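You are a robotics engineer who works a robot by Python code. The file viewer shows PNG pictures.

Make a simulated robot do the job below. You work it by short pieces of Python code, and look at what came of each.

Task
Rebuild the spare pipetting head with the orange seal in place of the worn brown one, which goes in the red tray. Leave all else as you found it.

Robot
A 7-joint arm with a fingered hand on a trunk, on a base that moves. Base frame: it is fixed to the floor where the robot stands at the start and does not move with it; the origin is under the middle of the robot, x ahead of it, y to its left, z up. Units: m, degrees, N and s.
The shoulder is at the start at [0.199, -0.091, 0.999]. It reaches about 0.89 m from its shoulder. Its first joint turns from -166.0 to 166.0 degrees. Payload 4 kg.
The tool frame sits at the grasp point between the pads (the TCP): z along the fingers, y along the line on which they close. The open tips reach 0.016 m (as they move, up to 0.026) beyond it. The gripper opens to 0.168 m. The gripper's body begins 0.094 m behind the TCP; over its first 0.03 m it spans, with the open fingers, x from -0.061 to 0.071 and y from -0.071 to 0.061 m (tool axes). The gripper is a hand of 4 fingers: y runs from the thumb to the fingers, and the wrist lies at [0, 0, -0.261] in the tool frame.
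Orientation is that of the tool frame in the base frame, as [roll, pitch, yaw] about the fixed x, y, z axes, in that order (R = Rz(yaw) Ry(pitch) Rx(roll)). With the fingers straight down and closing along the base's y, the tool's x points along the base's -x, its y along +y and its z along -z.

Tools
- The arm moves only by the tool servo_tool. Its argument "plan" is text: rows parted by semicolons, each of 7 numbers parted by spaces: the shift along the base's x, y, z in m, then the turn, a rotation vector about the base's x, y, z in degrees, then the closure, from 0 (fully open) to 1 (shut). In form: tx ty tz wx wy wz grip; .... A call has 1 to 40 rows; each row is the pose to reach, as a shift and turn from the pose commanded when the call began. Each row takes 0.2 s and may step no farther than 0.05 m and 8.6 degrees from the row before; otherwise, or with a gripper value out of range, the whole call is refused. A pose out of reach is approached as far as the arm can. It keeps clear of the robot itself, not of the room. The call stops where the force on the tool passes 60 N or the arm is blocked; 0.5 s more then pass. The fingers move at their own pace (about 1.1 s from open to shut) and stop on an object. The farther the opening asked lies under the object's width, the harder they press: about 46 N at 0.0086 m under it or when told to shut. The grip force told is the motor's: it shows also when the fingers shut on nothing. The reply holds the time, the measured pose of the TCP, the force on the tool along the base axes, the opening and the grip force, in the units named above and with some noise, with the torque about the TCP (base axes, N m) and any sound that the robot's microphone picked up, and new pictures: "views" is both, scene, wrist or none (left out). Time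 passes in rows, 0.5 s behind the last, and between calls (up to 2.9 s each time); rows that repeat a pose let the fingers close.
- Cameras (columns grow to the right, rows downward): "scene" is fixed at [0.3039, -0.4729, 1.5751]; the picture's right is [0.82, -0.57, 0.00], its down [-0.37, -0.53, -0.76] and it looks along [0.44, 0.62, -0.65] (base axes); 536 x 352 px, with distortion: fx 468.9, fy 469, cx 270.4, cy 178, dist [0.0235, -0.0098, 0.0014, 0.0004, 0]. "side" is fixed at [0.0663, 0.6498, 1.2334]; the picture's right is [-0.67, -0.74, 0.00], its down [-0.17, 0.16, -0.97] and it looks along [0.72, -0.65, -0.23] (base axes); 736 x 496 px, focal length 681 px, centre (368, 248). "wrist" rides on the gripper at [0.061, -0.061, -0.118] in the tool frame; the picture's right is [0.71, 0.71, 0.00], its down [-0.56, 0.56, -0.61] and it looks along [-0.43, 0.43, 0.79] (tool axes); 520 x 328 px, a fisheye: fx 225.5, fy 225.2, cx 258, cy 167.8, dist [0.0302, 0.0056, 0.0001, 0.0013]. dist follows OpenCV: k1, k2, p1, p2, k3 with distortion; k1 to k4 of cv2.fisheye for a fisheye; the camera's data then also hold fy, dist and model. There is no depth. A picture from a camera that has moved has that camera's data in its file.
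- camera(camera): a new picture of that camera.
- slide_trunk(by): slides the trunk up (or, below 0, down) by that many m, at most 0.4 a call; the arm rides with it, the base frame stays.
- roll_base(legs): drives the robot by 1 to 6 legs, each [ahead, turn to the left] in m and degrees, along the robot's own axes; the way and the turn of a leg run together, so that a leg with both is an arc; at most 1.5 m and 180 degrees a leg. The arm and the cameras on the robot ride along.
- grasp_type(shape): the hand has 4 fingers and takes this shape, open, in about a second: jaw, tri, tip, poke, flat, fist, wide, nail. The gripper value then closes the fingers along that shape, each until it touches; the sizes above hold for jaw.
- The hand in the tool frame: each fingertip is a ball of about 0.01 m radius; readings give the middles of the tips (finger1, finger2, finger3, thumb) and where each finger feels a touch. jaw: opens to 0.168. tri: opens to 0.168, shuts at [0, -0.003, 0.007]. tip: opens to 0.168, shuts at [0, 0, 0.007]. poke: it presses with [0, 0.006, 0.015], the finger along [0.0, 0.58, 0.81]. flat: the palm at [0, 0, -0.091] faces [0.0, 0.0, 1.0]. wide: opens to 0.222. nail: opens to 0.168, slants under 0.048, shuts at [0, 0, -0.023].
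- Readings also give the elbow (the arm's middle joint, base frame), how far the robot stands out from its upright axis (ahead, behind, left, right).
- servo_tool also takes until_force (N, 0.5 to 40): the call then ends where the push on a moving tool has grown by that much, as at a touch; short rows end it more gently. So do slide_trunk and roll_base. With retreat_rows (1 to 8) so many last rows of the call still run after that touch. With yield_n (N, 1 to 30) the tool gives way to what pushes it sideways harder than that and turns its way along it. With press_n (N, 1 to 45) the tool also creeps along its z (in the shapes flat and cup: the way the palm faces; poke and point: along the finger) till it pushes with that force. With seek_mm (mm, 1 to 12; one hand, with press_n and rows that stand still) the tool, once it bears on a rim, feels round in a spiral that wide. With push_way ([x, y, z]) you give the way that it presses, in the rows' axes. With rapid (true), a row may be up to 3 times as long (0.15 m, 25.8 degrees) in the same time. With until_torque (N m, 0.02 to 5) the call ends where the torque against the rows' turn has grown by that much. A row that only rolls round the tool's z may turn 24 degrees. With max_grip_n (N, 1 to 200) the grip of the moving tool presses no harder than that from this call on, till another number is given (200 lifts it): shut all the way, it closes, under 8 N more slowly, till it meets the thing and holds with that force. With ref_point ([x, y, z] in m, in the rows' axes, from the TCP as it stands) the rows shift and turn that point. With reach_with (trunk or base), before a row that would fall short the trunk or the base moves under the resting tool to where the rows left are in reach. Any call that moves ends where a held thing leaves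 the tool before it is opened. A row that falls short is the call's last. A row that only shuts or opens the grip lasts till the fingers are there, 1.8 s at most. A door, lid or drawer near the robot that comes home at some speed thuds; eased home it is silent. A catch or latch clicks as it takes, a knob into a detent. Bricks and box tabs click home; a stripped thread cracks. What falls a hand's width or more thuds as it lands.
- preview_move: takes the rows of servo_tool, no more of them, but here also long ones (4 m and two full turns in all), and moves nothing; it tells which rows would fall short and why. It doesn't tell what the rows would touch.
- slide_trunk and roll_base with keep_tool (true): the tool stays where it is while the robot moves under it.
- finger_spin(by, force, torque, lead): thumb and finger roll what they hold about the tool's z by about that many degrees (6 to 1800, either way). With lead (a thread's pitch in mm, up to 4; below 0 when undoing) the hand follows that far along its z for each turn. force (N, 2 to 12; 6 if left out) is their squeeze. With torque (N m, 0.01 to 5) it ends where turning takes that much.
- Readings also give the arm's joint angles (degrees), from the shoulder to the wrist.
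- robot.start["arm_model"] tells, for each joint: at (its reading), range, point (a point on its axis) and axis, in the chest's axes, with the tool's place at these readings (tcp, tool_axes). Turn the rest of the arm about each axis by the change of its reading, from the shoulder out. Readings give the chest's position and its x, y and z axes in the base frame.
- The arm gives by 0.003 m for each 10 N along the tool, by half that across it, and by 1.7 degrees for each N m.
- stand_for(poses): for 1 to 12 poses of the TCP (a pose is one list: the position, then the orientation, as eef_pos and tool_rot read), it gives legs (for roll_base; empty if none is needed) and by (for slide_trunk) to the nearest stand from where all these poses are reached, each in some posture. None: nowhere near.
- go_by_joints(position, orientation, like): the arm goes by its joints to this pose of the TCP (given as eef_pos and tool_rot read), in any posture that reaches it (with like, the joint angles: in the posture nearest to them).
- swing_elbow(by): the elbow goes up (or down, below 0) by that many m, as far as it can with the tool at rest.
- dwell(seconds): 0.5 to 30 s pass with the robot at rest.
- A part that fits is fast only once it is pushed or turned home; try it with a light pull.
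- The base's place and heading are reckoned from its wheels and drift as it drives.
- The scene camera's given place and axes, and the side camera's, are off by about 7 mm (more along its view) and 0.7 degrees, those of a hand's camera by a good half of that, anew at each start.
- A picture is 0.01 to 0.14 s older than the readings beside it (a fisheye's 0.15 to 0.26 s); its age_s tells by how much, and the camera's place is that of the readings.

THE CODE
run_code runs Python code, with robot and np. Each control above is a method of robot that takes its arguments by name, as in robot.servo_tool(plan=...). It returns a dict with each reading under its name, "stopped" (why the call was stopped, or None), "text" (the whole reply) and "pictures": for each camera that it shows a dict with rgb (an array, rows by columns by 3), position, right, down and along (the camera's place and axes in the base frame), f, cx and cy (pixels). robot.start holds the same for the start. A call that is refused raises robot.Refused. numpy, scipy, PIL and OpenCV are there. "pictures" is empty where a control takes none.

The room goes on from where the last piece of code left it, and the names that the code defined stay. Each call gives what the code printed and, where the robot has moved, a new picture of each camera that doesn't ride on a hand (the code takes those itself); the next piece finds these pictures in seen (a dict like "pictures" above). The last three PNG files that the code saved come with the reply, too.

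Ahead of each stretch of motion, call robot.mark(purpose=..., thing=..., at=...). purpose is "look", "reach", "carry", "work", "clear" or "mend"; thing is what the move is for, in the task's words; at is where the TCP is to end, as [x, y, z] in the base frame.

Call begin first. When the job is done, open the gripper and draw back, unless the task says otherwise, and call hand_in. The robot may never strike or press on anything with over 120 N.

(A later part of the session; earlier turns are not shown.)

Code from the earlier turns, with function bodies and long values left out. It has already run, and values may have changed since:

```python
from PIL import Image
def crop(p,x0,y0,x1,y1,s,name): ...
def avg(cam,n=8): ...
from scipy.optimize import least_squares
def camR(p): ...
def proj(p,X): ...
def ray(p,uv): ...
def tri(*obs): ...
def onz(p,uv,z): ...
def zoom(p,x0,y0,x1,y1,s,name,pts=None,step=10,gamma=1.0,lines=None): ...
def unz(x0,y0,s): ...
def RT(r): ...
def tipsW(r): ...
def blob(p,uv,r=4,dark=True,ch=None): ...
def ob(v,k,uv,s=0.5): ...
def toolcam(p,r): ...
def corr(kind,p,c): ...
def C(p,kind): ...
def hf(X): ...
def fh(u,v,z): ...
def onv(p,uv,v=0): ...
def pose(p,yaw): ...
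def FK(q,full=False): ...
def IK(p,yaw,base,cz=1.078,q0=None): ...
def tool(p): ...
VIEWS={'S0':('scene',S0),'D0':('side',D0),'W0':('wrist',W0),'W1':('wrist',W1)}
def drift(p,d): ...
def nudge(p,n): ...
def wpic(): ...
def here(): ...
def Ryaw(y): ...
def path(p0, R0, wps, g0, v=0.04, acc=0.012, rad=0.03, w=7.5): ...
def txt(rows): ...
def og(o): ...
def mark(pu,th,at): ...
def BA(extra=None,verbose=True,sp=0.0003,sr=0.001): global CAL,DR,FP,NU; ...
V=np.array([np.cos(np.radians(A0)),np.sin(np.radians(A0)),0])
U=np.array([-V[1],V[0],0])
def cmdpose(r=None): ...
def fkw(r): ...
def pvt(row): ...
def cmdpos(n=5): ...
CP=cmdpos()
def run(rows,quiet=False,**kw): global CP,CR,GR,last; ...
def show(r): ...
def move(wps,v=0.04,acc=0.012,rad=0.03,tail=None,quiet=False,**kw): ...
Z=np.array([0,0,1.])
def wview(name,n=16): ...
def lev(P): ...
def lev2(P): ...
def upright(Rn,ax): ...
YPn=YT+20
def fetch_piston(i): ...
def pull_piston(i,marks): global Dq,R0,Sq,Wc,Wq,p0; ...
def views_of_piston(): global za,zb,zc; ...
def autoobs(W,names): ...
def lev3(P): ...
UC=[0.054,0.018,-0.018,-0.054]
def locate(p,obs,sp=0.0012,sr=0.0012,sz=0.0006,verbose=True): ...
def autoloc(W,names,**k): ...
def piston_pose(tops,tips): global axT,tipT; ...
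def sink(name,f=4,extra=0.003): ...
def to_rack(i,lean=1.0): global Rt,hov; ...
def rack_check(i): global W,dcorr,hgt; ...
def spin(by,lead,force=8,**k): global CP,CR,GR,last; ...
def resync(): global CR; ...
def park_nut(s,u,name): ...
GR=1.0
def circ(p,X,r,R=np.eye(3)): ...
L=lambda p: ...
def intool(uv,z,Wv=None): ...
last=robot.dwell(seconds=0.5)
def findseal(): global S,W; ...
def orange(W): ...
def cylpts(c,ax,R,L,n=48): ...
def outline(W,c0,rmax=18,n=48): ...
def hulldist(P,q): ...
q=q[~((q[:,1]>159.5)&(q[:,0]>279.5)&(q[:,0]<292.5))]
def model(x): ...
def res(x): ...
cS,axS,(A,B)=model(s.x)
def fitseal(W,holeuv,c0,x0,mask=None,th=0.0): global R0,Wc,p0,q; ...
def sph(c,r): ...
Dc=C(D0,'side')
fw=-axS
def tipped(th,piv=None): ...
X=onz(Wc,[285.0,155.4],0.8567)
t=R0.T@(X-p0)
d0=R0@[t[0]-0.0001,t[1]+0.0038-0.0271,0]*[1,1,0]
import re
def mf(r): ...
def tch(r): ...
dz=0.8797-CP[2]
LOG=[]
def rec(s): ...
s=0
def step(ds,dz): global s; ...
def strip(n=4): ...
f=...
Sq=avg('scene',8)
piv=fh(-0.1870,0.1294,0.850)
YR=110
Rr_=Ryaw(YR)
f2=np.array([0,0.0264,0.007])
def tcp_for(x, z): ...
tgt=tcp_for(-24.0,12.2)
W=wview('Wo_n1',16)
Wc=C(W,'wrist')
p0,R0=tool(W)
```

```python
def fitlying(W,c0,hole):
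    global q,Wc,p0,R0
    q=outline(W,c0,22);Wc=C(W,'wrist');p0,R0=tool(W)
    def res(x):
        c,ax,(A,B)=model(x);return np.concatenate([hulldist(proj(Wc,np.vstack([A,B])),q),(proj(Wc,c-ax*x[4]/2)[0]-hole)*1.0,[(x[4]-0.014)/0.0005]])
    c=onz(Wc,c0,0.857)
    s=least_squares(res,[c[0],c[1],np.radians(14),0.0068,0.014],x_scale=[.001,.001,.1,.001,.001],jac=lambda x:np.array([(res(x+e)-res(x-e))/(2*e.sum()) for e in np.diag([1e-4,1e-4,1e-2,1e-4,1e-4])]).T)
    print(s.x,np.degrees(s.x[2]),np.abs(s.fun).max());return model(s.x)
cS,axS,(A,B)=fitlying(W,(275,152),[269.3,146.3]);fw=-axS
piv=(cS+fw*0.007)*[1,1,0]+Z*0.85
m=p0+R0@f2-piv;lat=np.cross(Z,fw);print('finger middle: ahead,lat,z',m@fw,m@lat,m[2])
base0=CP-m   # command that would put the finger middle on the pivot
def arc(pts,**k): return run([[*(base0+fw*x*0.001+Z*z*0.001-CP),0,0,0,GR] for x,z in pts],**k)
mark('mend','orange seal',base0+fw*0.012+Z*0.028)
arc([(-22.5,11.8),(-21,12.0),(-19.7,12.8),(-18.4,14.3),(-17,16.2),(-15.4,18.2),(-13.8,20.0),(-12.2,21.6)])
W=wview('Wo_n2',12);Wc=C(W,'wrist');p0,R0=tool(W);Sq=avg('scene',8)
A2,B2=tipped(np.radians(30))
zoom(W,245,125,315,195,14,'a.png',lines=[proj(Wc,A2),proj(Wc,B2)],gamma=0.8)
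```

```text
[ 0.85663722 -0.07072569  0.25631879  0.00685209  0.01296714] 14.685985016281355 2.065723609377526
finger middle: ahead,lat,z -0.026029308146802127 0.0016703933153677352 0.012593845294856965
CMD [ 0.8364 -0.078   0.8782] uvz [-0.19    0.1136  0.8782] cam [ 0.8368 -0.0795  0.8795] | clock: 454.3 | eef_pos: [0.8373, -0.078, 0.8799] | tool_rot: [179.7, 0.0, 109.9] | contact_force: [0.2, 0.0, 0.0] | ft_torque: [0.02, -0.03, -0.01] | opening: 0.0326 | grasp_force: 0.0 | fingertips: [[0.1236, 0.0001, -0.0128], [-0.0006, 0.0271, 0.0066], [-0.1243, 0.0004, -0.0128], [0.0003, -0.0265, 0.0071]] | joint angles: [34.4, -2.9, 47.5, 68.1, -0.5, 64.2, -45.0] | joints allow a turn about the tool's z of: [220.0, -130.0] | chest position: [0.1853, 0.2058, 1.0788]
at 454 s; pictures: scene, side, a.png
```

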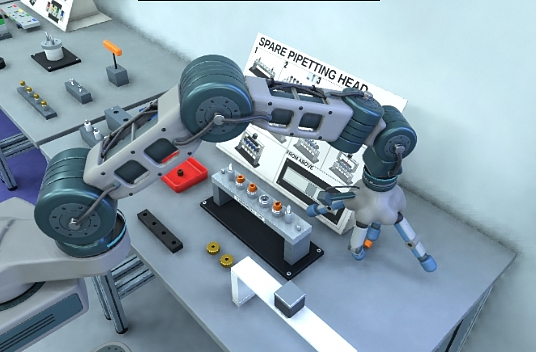

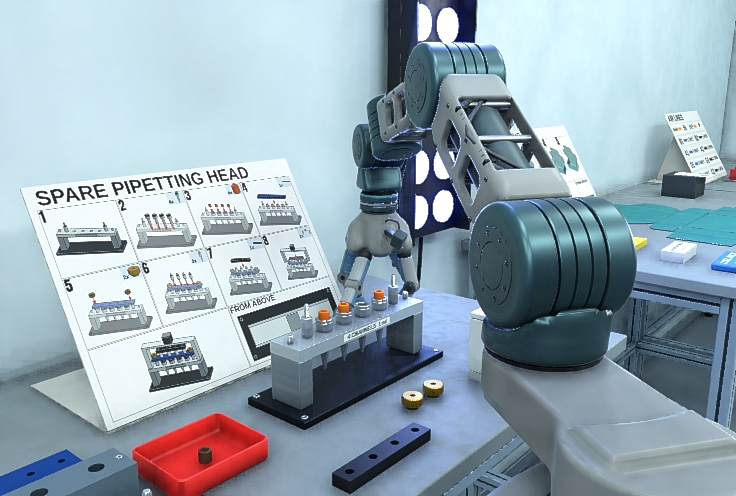

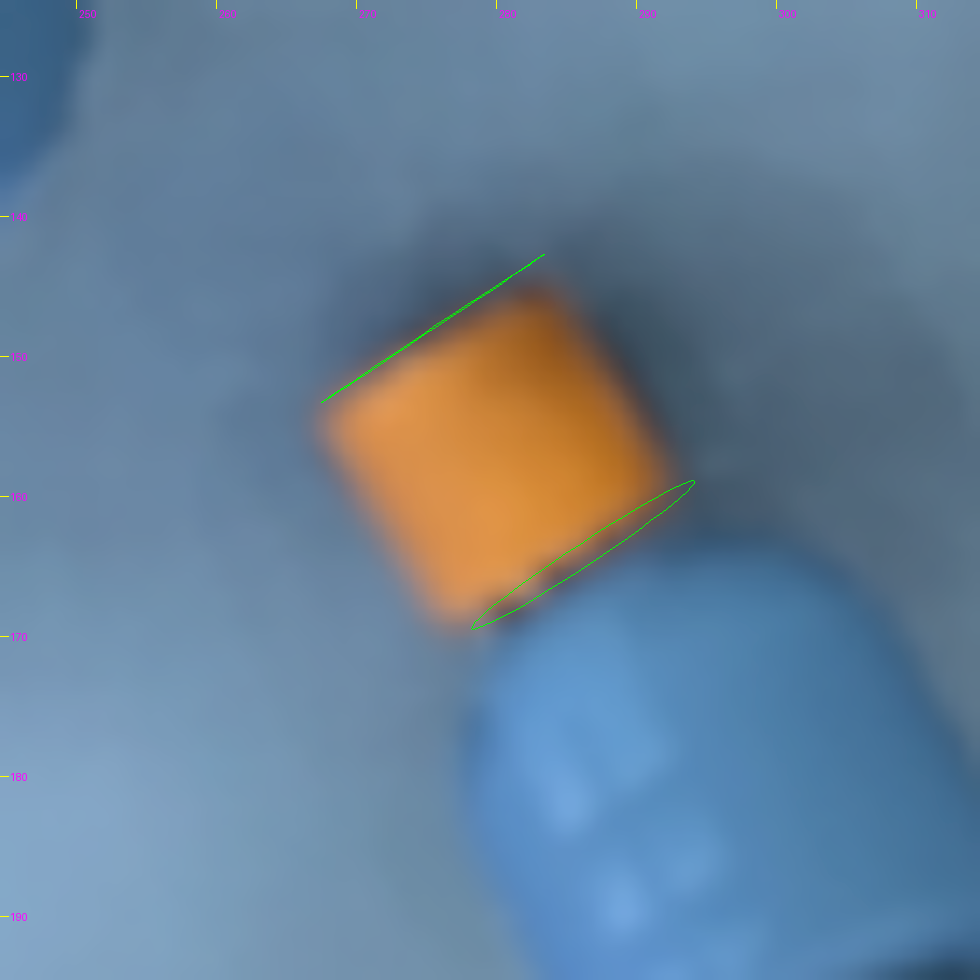

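```python
arc([(-10.6,22.8),(-8.8,23.9),(-6.8,24.8),(-4.8,25.5),(-2.6,25.9),(-0.4,26.2),(1.8,26.4),(3.0,26.6)])
W=wview('Wo_n3',12);Wc=C(W,'wrist');p0,R0=tool(W);Sq=avg('scene',8)
A2,B2=tipped(np.radians(90))
zoom(W,245,125,315,195,14,'a.png',lines=[proj(Wc,A2),proj(Wc,B2)],gamma=0.8)
```

```text
CMD [ 0.8217 -0.0818  0.8832] uvz [-0.192   0.0985  0.8832] cam [ 0.8217 -0.0829  0.8836] | clock: 456.2 | eef_pos: [0.8224, -0.0812, 0.8834] | tool_rot: [179.7, 0.0, 109.8] | contact_force: [0.2, -0.2, -0.1] | ft_torque: [0.0, -0.03, -0.02] | opening: 0.0326 | grasp_force: 0.2 | fingertips: [[0.1236, 0.0001, -0.0128], [-0.0006, 0.0271, 0.0066], [-0.1243, 0.0004, -0.0128], [0.0003, -0.0265, 0.0071]] | joint angles: [35.2, -2.8, 44.2, 72.8, -0.5, 62.8, -45.9] | joints allow a turn about the tool's z of: [230.0, -130.0] | chest position: [0.1853, 0.2058, 1.0788]
at 456 s; pictures: scene, side, a.png
```

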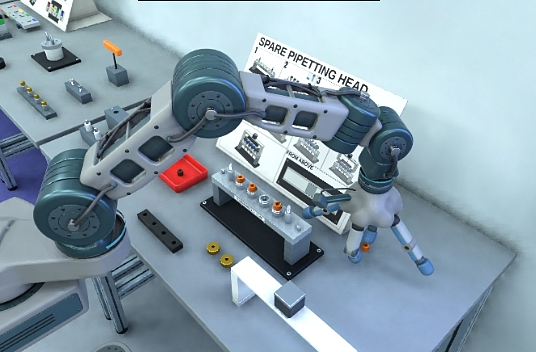

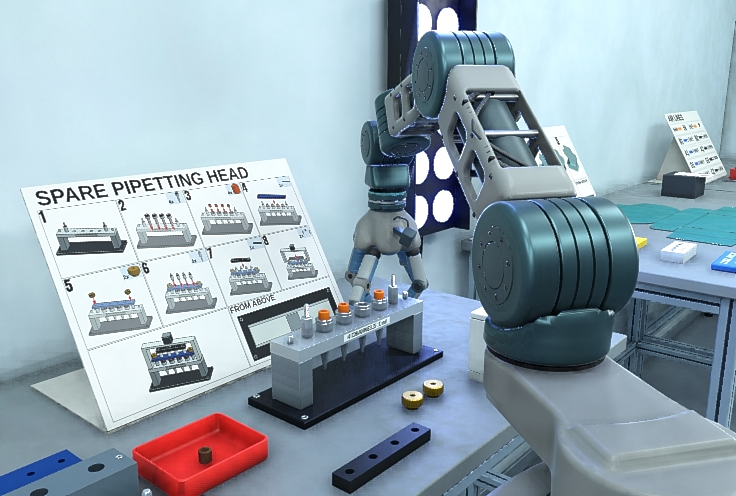

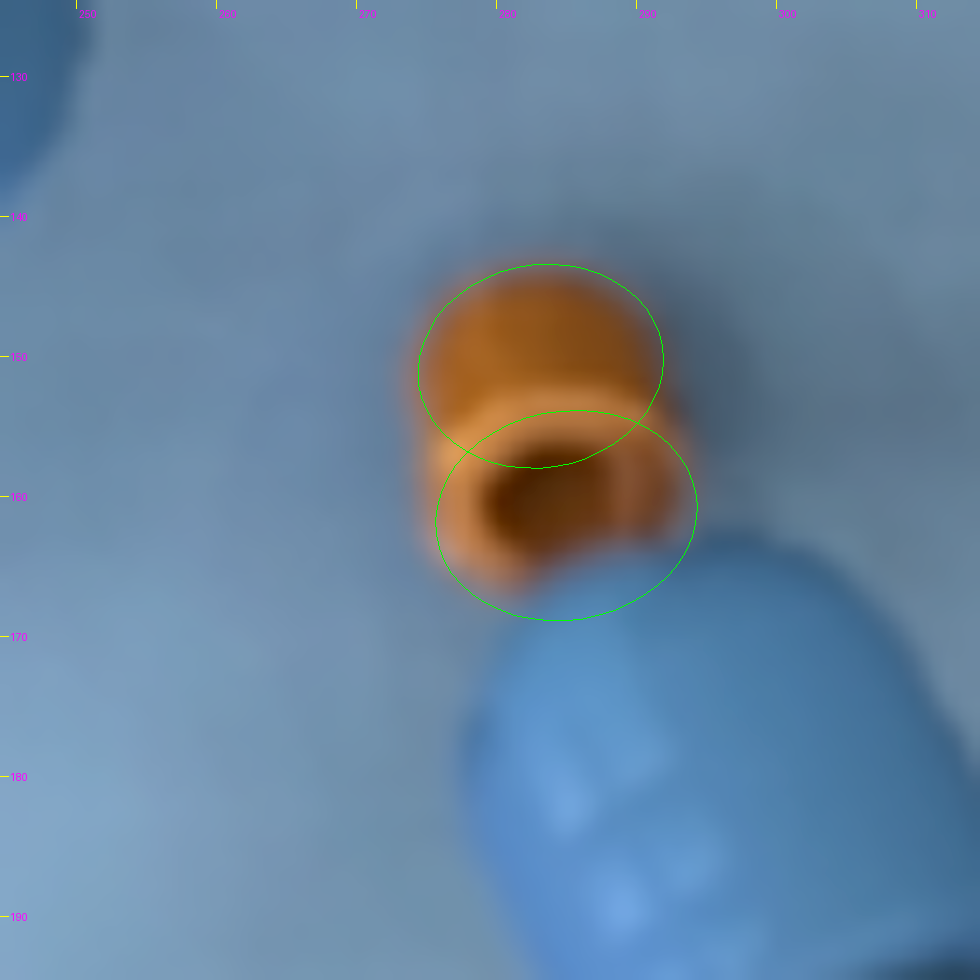

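```python
X=onz(Wc,[283.9,160.3],0.863);print(hf(X),R0.T@(X-p0))
tgt=CP+(X-p0)*[1,1,0];tgt[2]=0.8690;print(hf(tgt))
mark('reach','orange seal',tgt)
move([(tgt*[1,1,0]+Z*(CP[2]+0.001),),(tgt,None,None,0.004)],v=0.008,rad=0.005,until_force=3)
W=wview('Wo_n4',12);Wc=C(W,'wrist');p0,R0=tool(W)
zoom(W,230,115,300,185,14,'a.png',pts=proj(Wc,[p0+R0@[0,0,p0[2]-0.863]]),gamma=0.8)
```

```text
[-0.1876  0.12    0.863 ] [-0.00025487  0.02163346  0.02053078]
[-0.1874  0.1198  0.869 ]
CMD [ 0.8423 -0.0747  0.869 ] uvz [-0.1875  0.1198  0.869 ] cam [ 0.8405 -0.0751  0.8713] | clock: 458.1 | eef_pos: [0.8414, -0.0743, 0.8703] | tool_rot: [179.7, 0.0, 109.8] | contact_force: [0.1, -0.3, -0.5] | ft_torque: [-0.03, 0.02, 0.04] | opening: 0.0326 | grasp_force: 0.1 | fingertips: [[0.1236, 0.0001, -0.0128], [-0.0006, 0.0271, 0.0066], [-0.1243, 0.0004, -0.0128], [0.0003, -0.0265, 0.0071]] | joint angles: [33.9, -2.8, 49.1, 67.1, -0.5, 63.6, -44.5] | joints allow a turn about the tool's z of: [220.0, -130.0] | chest position: [0.1853, 0.2058, 1.0788]
at 458 s; pictures: scene, side, a.png
```

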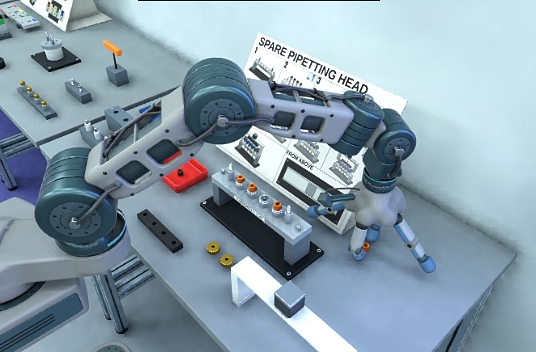

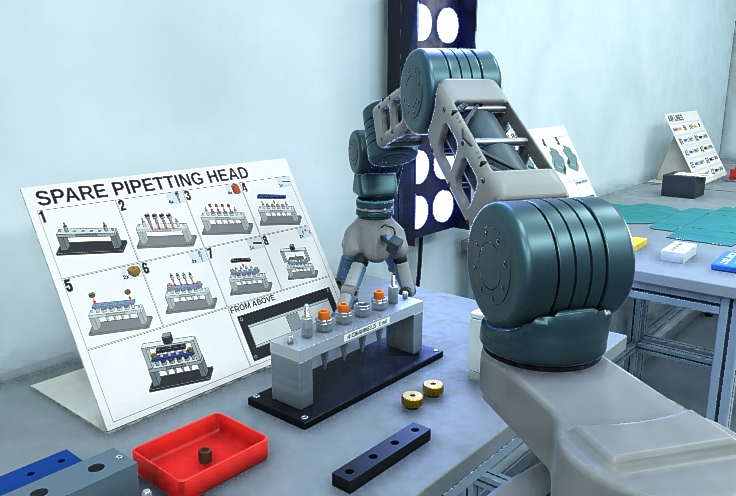

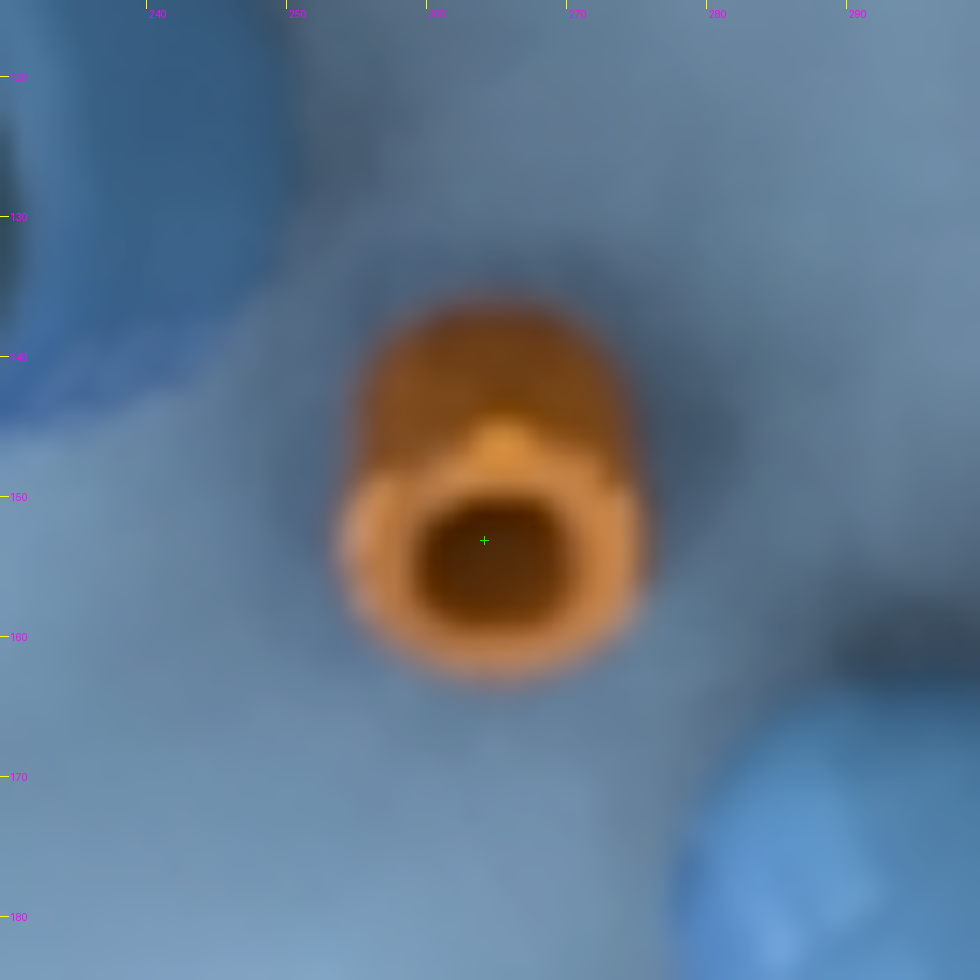

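```python
g=og(0.024)
rows=[[0,0,-0.001,0,0,0,g]]+[[0,0,-0.001-0.0007*k,0,0,0,g] for k in range(1,8)]
run(rows,until_force=2.5)
W=wview('Wo_n5',12);Wc=C(W,'wrist');p0,R0=tool(W)
zoom(W,230,115,300,185,14,'a.png',pts=proj(Wc,[p0+R0@[0,0,p0[2]-0.863]]),gamma=0.8)
```

```text
CMD [ 0.8423 -0.0747  0.8647] uvz [-0.1875  0.1198  0.8647] cam [ 0.8421 -0.0754  0.8642] | clock: 460.4 | eef_pos: [0.8437, -0.0747, 0.8649] | tool_rot: [179.7, 0.0, 109.9] | contact_force: [0.4, -0.4, 2.7] | ft_torque: [-0.01, 0.03, 0.01] | opening: 0.0212 | grasp_force: 5.5 | fingertips: [[0.1007, -0.0003, 0.0031], [-0.0002, 0.0134, 0.0038], [-0.1017, -0.0004, 0.003], [0.0, -0.0161, 0.0046]] | touch: [-, [-0.0004, 0.0057, 0.004], -, [0.0003, -0.0149, 0.0117]] | joint angles: [33.9, -2.8, 49.6, 66.9, -0.4, 63.2, -44.7] | joints allow a turn about the tool's z of: [220.0, -130.0] | chest position: [0.1852, 0.2059, 1.0788] | stopped in row 8: the force on the tool changed by as much as was asked; the commanded pose now lies on the row's line, as far along as the tool got
at 460 s; pictures: scene, side, a.png
```

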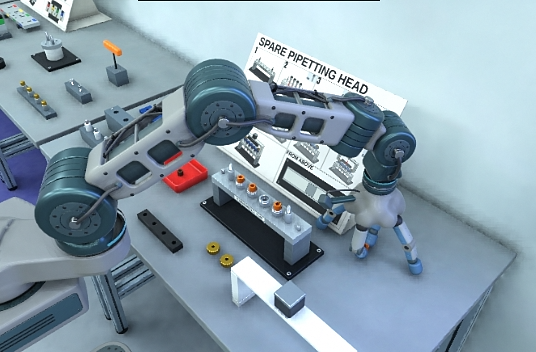

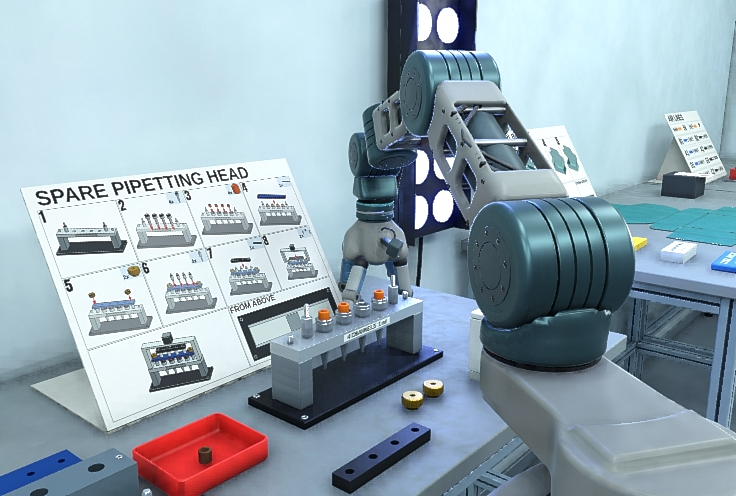

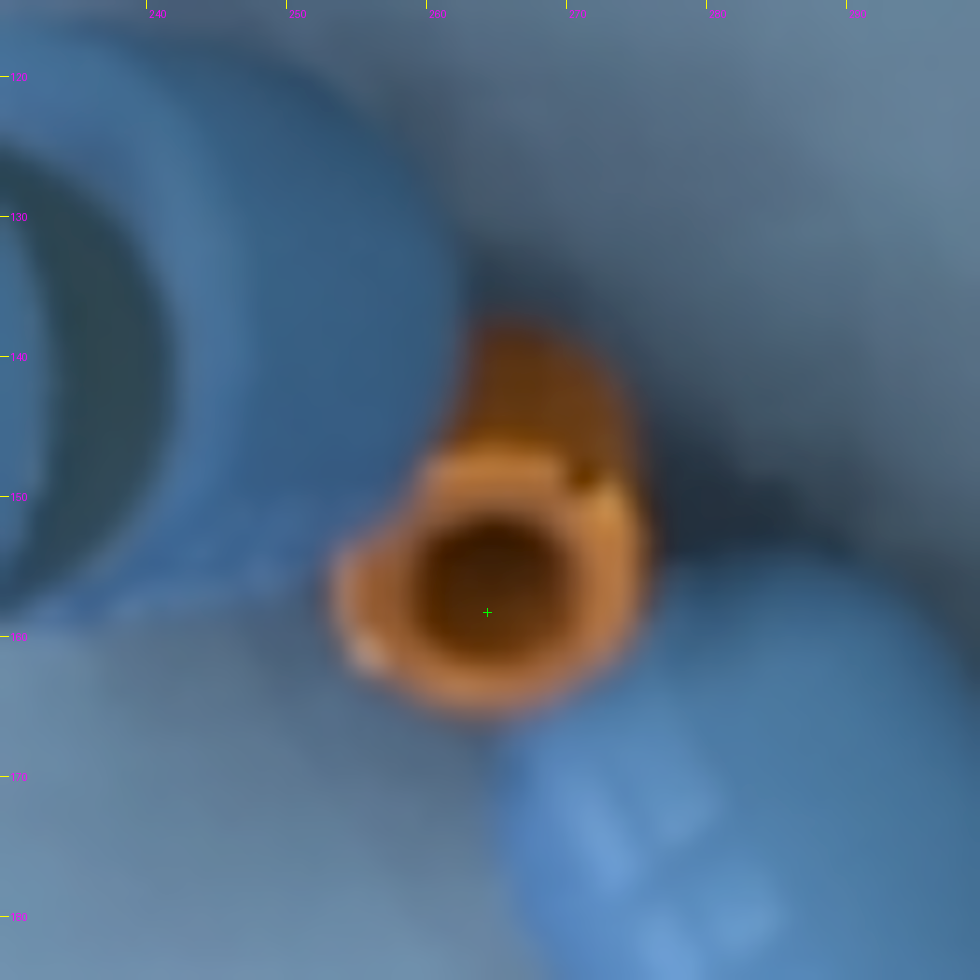

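```python
g=og(0.004)
run([[0,0,0,0,0,0,g],[0,0,0.0003,0,0,0,g]],max_grip_n=7)
mark('carry','orange seal',fh(-0.018,0.0003,0.9625))
run([[0,0,h,0,0,0,g] for h in (0.001,0.0025,0.005,0.008,0.008)])
W=wview('Wo_n6',12);Wc=C(W,'wrist');p0,R0=tool(W)
zoom(W,230,115,300,185,14,'a.png',gamma=0.8)
```

```text
CMD [ 0.8423 -0.0747  0.865 ] uvz [-0.1875  0.1198  0.865 ] cam [ 0.842  -0.0752  0.8645] | clock: 461.2 | eef_pos: [0.8435, -0.0745, 0.8652] | tool_rot: [179.8, 0.0, 109.8] | contact_force: [-0.9, -0.8, 3.0] | ft_torque: [-0.04, 0.05, 0.0] | opening: 0.0199 | grasp_force: 7.2 | fingertips: [[0.0978, -0.0002, 0.0038], [-0.0002, 0.0134, 0.0038], [-0.0981, 0.0006, 0.0047], [0.0004, -0.0161, 0.0048]] | touch: [-, [-0.0002, 0.0051, 0.0039], -, [0.0, -0.0123, 0.0108]] | joint angles: [33.8, -2.8, 49.7, 66.9, -0.3, 63.3, -44.6] | joints allow a turn about the tool's z of: [220.0, -130.0] | chest position: [0.185, 0.2059, 1.0788]
CMD [ 0.8423 -0.0747  0.873 ] uvz [-0.1875  0.1198  0.873 ] cam [ 0.8428 -0.0764  0.8724] | clock: 462.4 | eef_pos: [0.8429, -0.0732, 0.8733] | tool_rot: [179.7, 0.0, 109.8] | contact_force: [-0.1, 0.3, -0.3] | ft_torque: [0.0, 0.0, 0.02] | opening: 0.0189 | grasp_force: 6.7 | fingertips: [[0.0966, -0.0001, 0.0053], [0.0004, 0.0117, 0.0039], [-0.0981, 0.0006, 0.0047], [0.0004, -0.0161, 0.0048]] | touch: [-, [-0.0002, 0.0048, 0.0044], -, [0.0, -0.0075, 0.0046]] | joint angles: [33.8, -2.7, 48.9, 66.7, -0.5, 64.1, -44.5] | joints allow a turn about the tool's z of: [220.0, -130.0] | chest position: [0.1854, 0.2058, 1.0788]
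at 462 s; pictures: scene, side, a.png
```

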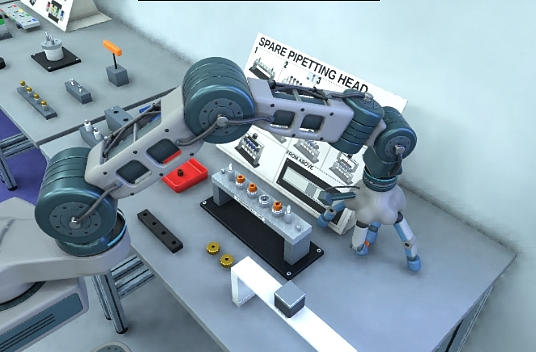

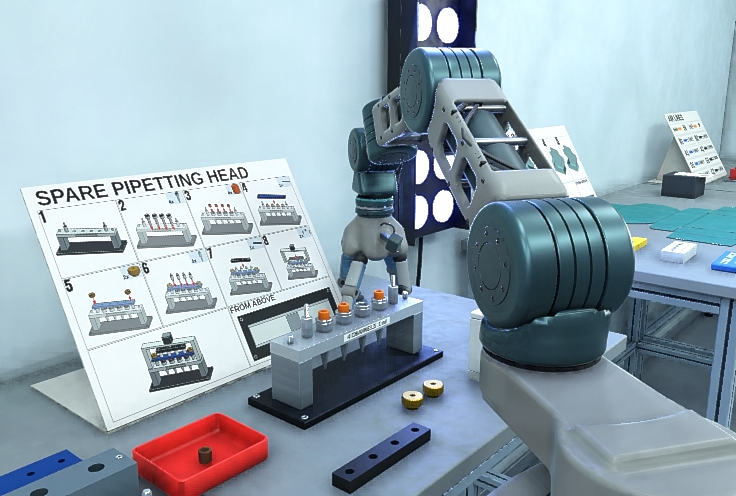

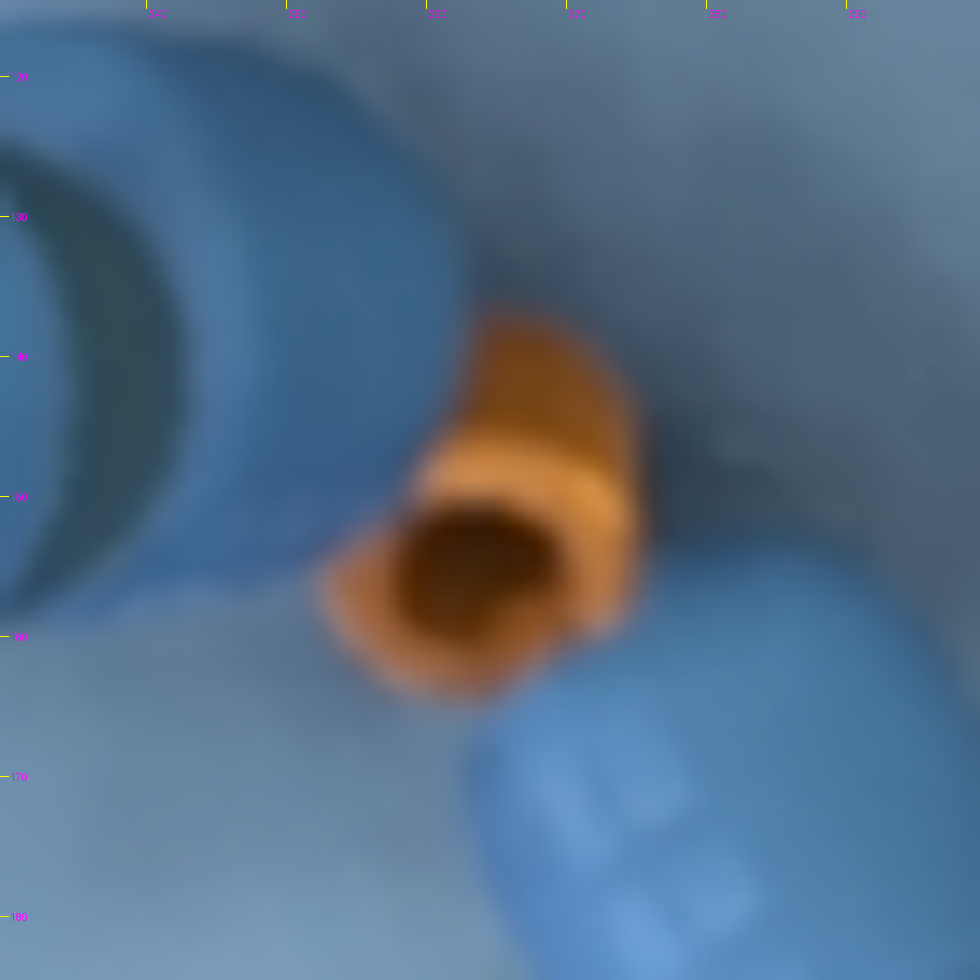

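```python
last=robot.dwell(seconds=1.0);print(last['text'])
W=wview('Wo_n7',12);Wc=C(W,'wrist');p0,R0=tool(W)
ims=[]
for k in ['Wo_n6','Wo_n7']:
    zoom(VIEWS[k][1],240,125,290,180,12,'t.png',step=10,gamma=0.8);ims.append(np.array(Image.open('t.png')))
Image.fromarray(np.hstack(ims)).save('a.png')
```

```text
clock: 463.4
eef_pos: [0.8429, -0.0733, 0.8735]
tool_rot: [179.7, 0.0, 109.8]
contact_force: [-0.5, 0.0, 0.1]
mean force: [-0.06, -0.13, -0.17]
ft_torque: [0.03, 0.0, 0.0]
opening: 0.0189
grasp_force: 7.4
shape: tip
fingertips: [[0.0966, -0.0001, 0.0053], [0.0004, 0.0117, 0.0039], [-0.0981, 0.0006, 0.0047], [0.0004, -0.0161, 0.0048]]
touch: [-, [-0.0005, 0.0053, 0.0037], -, [-0.0002, -0.0087, 0.004]]
joint angles: [33.8, -2.7, 48.9, 66.7, -0.5, 64.2, -44.5]
elbow: [0.592, 0.0418, 1.2238]
trunk travel left (down, up): [-0.564, 0.026]
robot x, y, heading: [0.183, 0.2025, 6.1]
stands out: [0.691, 0.255, 0.267, 0.456]
chest position: [0.1853, 0.2058, 1.0788]
chest axes: [[0.9945, 0.105, -0.0001], [-0.105, 0.9945, 0.0001], [0.0001, -0.0001, 1.0]]
at 463 s; pictures: scene, side, t.png, a.png
```

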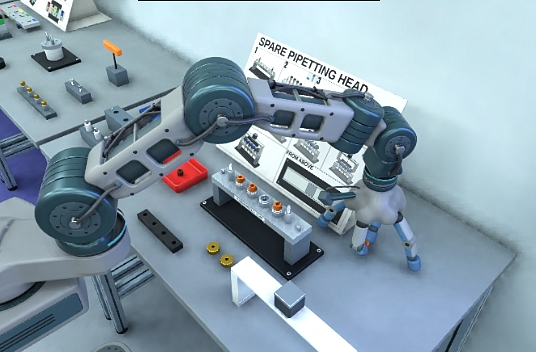

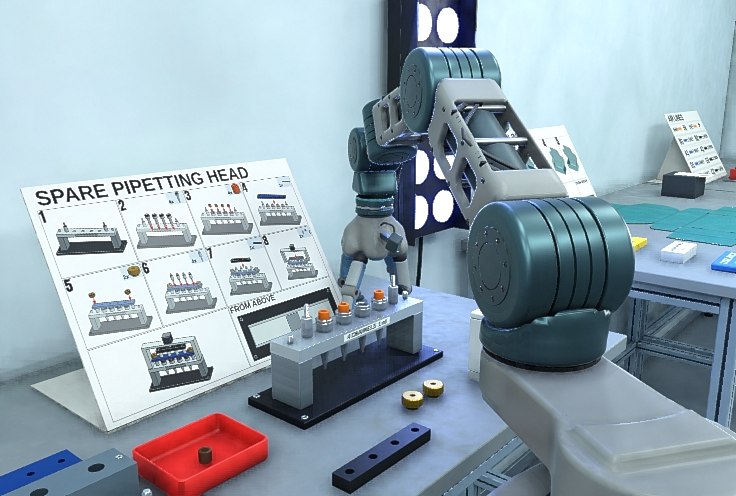

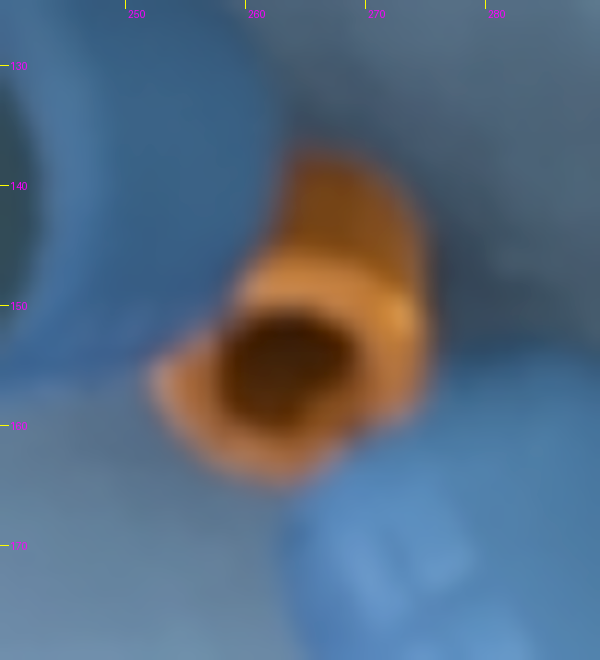

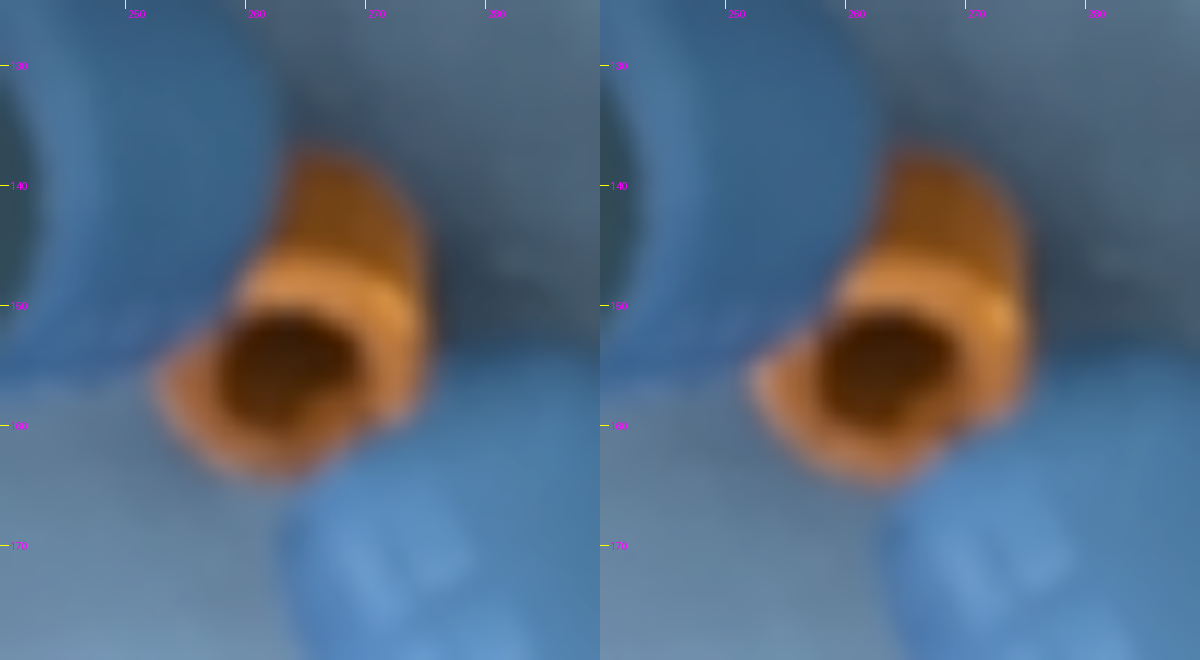

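```python
# seal pose in the tool
q=outline(W,(265,150),22)
keep=(q[:,0]>264.5)&(q[:,1]<155)|((q[:,1]>157)&(q[:,0]<264));q=q[keep]
def resS(x):
    ax=np.array([x[2],x[3],1.]);ax/=np.linalg.norm(ax);top=np.array([x[0],x[1],x[4]]);c=top+ax*0.0065
    A_,B_=cylpts(p0+R0@c,R0@ax,0.0069,0.013)
    return np.concatenate([hulldist(proj(Wc,np.vstack([A_,B_])),q),(proj(Wc,p0+R0@top)[0]-[263.7,155.4])*3,[(x[4]-0.002)/0.0007,(x[1]+0.0016)/0.0005,x[2]/0.1,x[3]/0.1]])
sS=least_squares(resS,[0,-0.001,0,0,0.002],x_scale=[.001,.001,.1,.1,.001],jac=lambda x:np.array([(resS(x+e)-resS(x-e))/(2*e.sum()) for e in np.diag([1e-4,1e-4,1e-2,1e-2,1e-4])]).T)
x=sS.x;axO=np.array([x[2],x[3],1.]);axO/=np.linalg.norm(axO);topO=np.array([x[0],x[1],x[4]]);botO=topO+axO*0.013;print(topO,botO,np.degrees(x[2:4]))
A_,B_=cylpts(p0+R0@(topO+axO*0.0065),R0@axO,0.0069,0.013)
zoom(W,240,125,290,180,14,'b.png',lines=[proj(Wc,A_),proj(Wc,B_)],pts=q)
cup=fh(-0.018,0.0003,0.9505)
hov=cup+Z*0.010-Ryaw(YPn)@botO;print(hf(hov))
mark('carry','orange seal',hov-Z*0.013)
move([(fh(-0.187,0.112,1.012),),(hov+Z*0.04,YPn),(hov,None,None,0.012)],v=0.03,acc=0.009,rad=0.025)
W=wview('Wo_c1',16);Wc=C(W,'wrist');p0,R0=tool(W);Dq=avg('side',8);Sq=avg('scene',8)
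zoom(W,190,80,380,200,7,'a.png',lines=[circ(Wc,cup,0.0105)]+[circ(Wc,fh(u,0.0003,0.9600),0.0069) for u in UC if u!=-0.018],gamma=0.9)
zoom(Dq,335,270,395,335,15,'c.png',pts=proj(Dc,[cup,p0+R0@botO]))
```

```text
[ 0.0010266  -0.00159057  0.00198093] [0.00065463 0.00001379 0.01487619] [-1.6527364   7.12844613]
[-0.0186  0.0005  0.9754]
CMD [0.7024 0.0776 0.9754] uvz [-0.0186  0.0005  0.9754] cam [0.7009 0.0775 0.9765] | clock: 467.1 | eef_pos: [0.7026, 0.0762, 0.9765] | tool_rot: [179.5, -0.3, 117.1] | contact_force: [0.5, 0.6, 0.0] | ft_torque: [0.01, 0.01, -0.01] | opening: 0.0188 | grasp_force: 6.9 | fingertips: [[0.0966, -0.0001, 0.0053], [0.0004, 0.0117, 0.0039], [-0.0981, 0.0006, 0.0047], [0.0004, -0.0161, 0.0048]] | touch: [-, [-0.0004, 0.0053, 0.0037], -, [0.0001, -0.0087, 0.0042]] | joint angles: [28.1, -8.2, 1.2, 117.1, -1.0, 61.5, -40.2] | joints allow a turn about the tool's z of: [230.0, -140.0] | chest position: [0.1853, 0.2059, 1.0788]
at 467 s; pictures: scene, side, b.png, a.png, c.png
```

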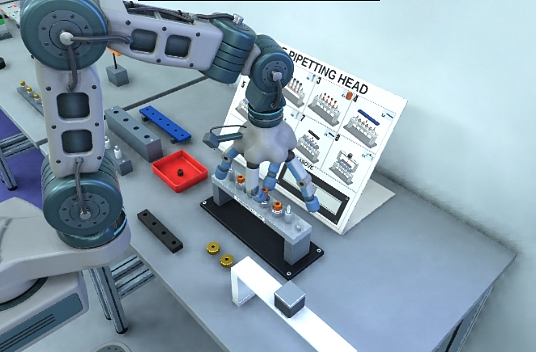

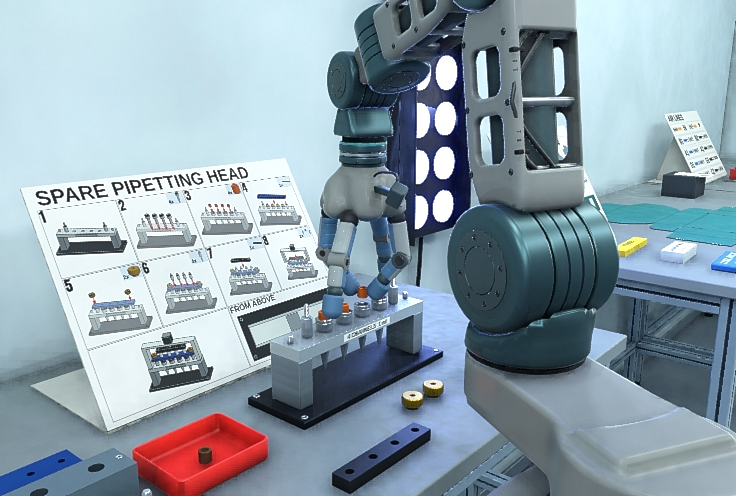

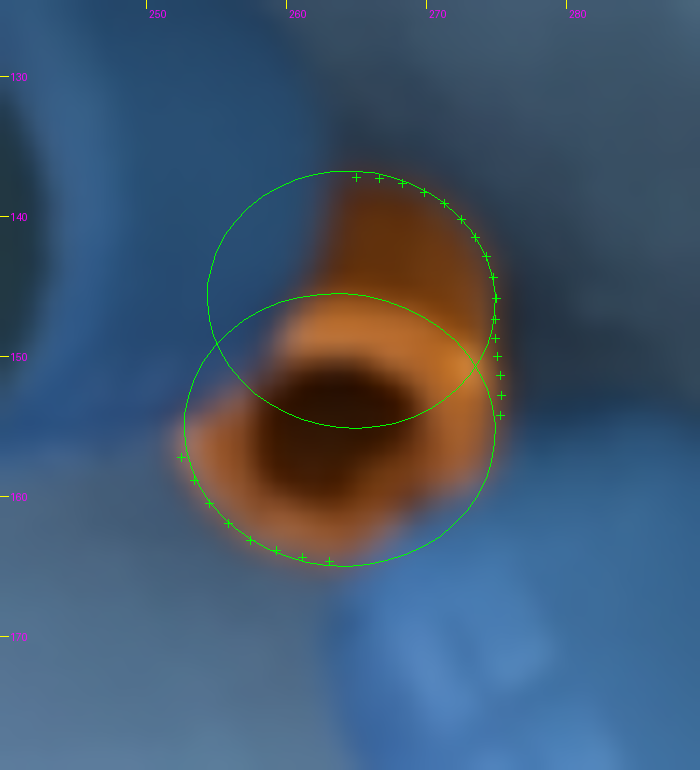

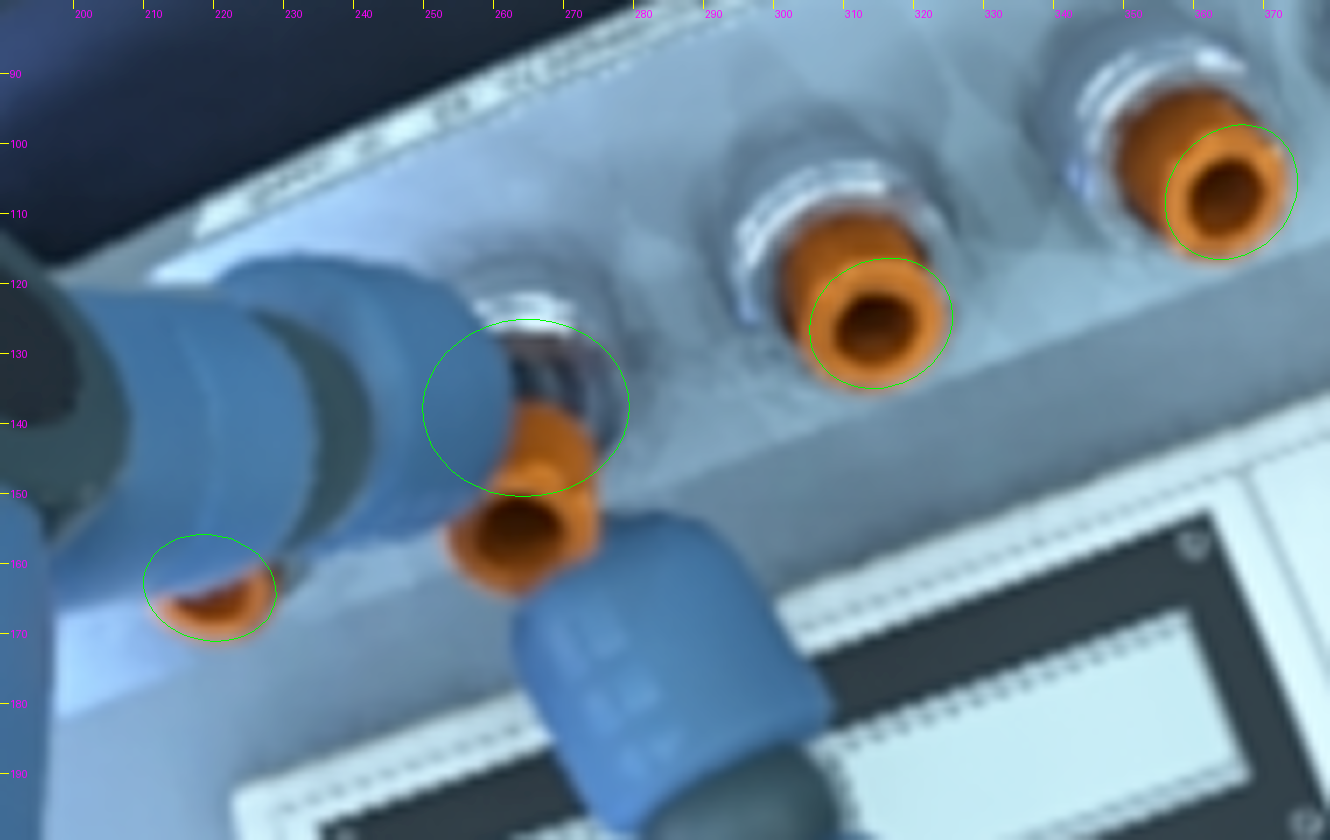

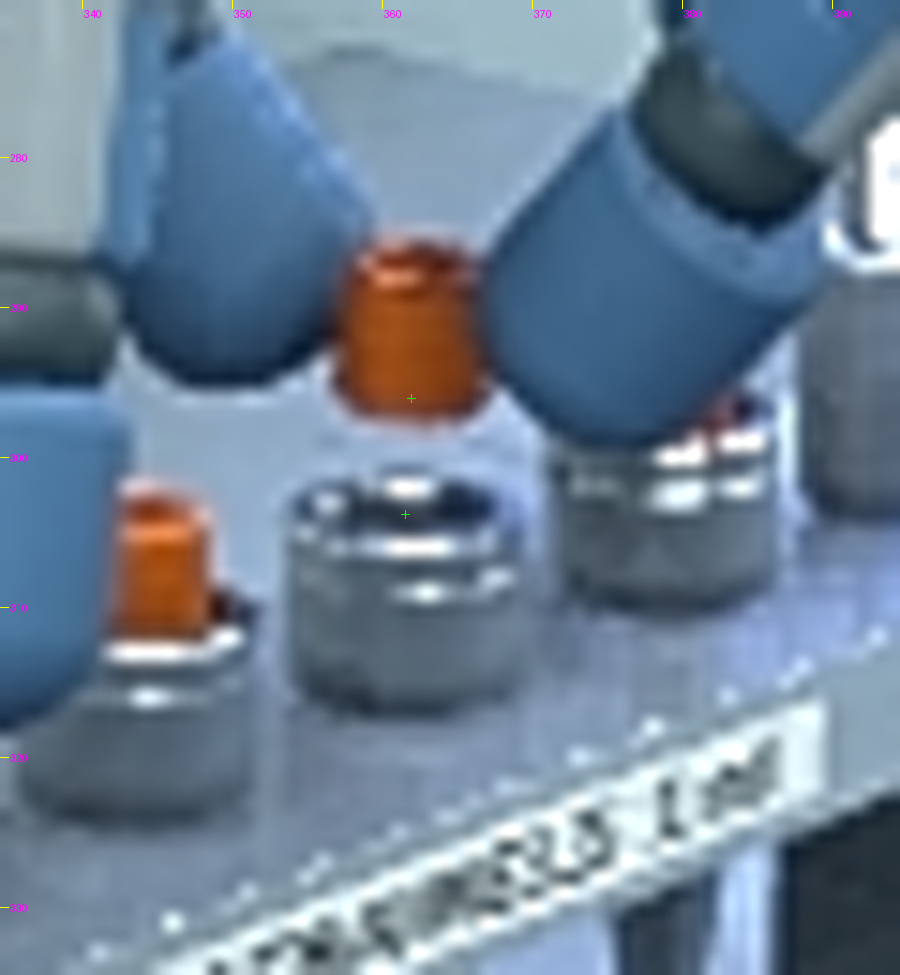

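```python
ob=[(fh(0.018,0.0003,0.9600),blob(W,(314.5,126.3),7,True,ch=lambda im:im[:,:,0]),.3),(fh(0.054,0.0003,0.9600),blob(W,(364.8,107.8),7,True,ch=lambda im:im[:,:,0]),.3),(fh(-0.054,0.0003,0.9600),np.array([219.6,164.0]),.6)]
Wc,(p0,R0)=locate(W,ob)
e=cup-(p0+R0@(botO*0.7+topO*0.3*[1,1,0]+[0,0,0.3*botO[2]]));print('corr',e@U,e@V,e[2])
dcorr=e*[1,1,0];c0=CP.copy()
mark('carry','orange seal',c0+dcorr+Z*(e[2]-0.003))
move([(c0+dcorr-Z*0.005,),(c0+dcorr+Z*(e[2]-0.006),)],v=0.0022,rad=0.001,until_force=2.2)
W=wview('Wo_c2',12);Wc=C(W,'wrist');p0,R0=tool(W);Dq=avg('side',8)
zoom(W,190,80,380,200,7,'a.png',lines=[circ(Wc,cup,0.0105)]+[circ(Wc,fh(u,0.0003,0.9600),0.0069) for u in UC],gamma=0.9)
zoom(Dq,335,270,395,335,15,'c.png',pts=proj(Dc,[cup,p0+R0@botO]))
```

```text
nudge mm [-0.1  0.6  0.4] deg [ 0.01  0.   -0.01] res [array([0.2, 0.1]), array([ 0., -0.]), array([-0.7, -0.3])]
corr -0.00023772488562202084 0.0009243502141717897 -0.011168344293166044
CMD [0.7033 0.0775 0.9628] uvz [-0.0188  0.0014  0.9628] cam [0.7019 0.0777 0.9629] | clock: 469.2 | eef_pos: [0.7028, 0.0775, 0.9626] | tool_rot: [179.5, -0.2, 117.1] | contact_force: [-1.4, -0.5, 1.7] | ft_torque: [-0.02, 0.0, 0.02] | opening: 0.0179 | grasp_force: 7.0 | fingertips: [[0.0966, -0.0001, 0.0053], [0.0004, 0.0117, 0.0039], [-0.0981, 0.0006, 0.0047], [0.0, -0.0142, 0.0047]] | touch: [-, [0.0003, 0.0056, 0.0047], -, [0.0003, -0.0099, 0.007]] | joint angles: [28.1, -8.2, 2.5, 118.4, -0.9, 58.9, -40.2] | joints allow a turn about the tool's z of: [230.0, -140.0] | chest position: [0.1851, 0.2059, 1.0788] | stopped in row 8: the force on the tool changed by as much as was asked; the commanded pose now lies on the row's line, as far along as the tool got
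at 469 s; pictures: scene, side, a.png, c.png
```

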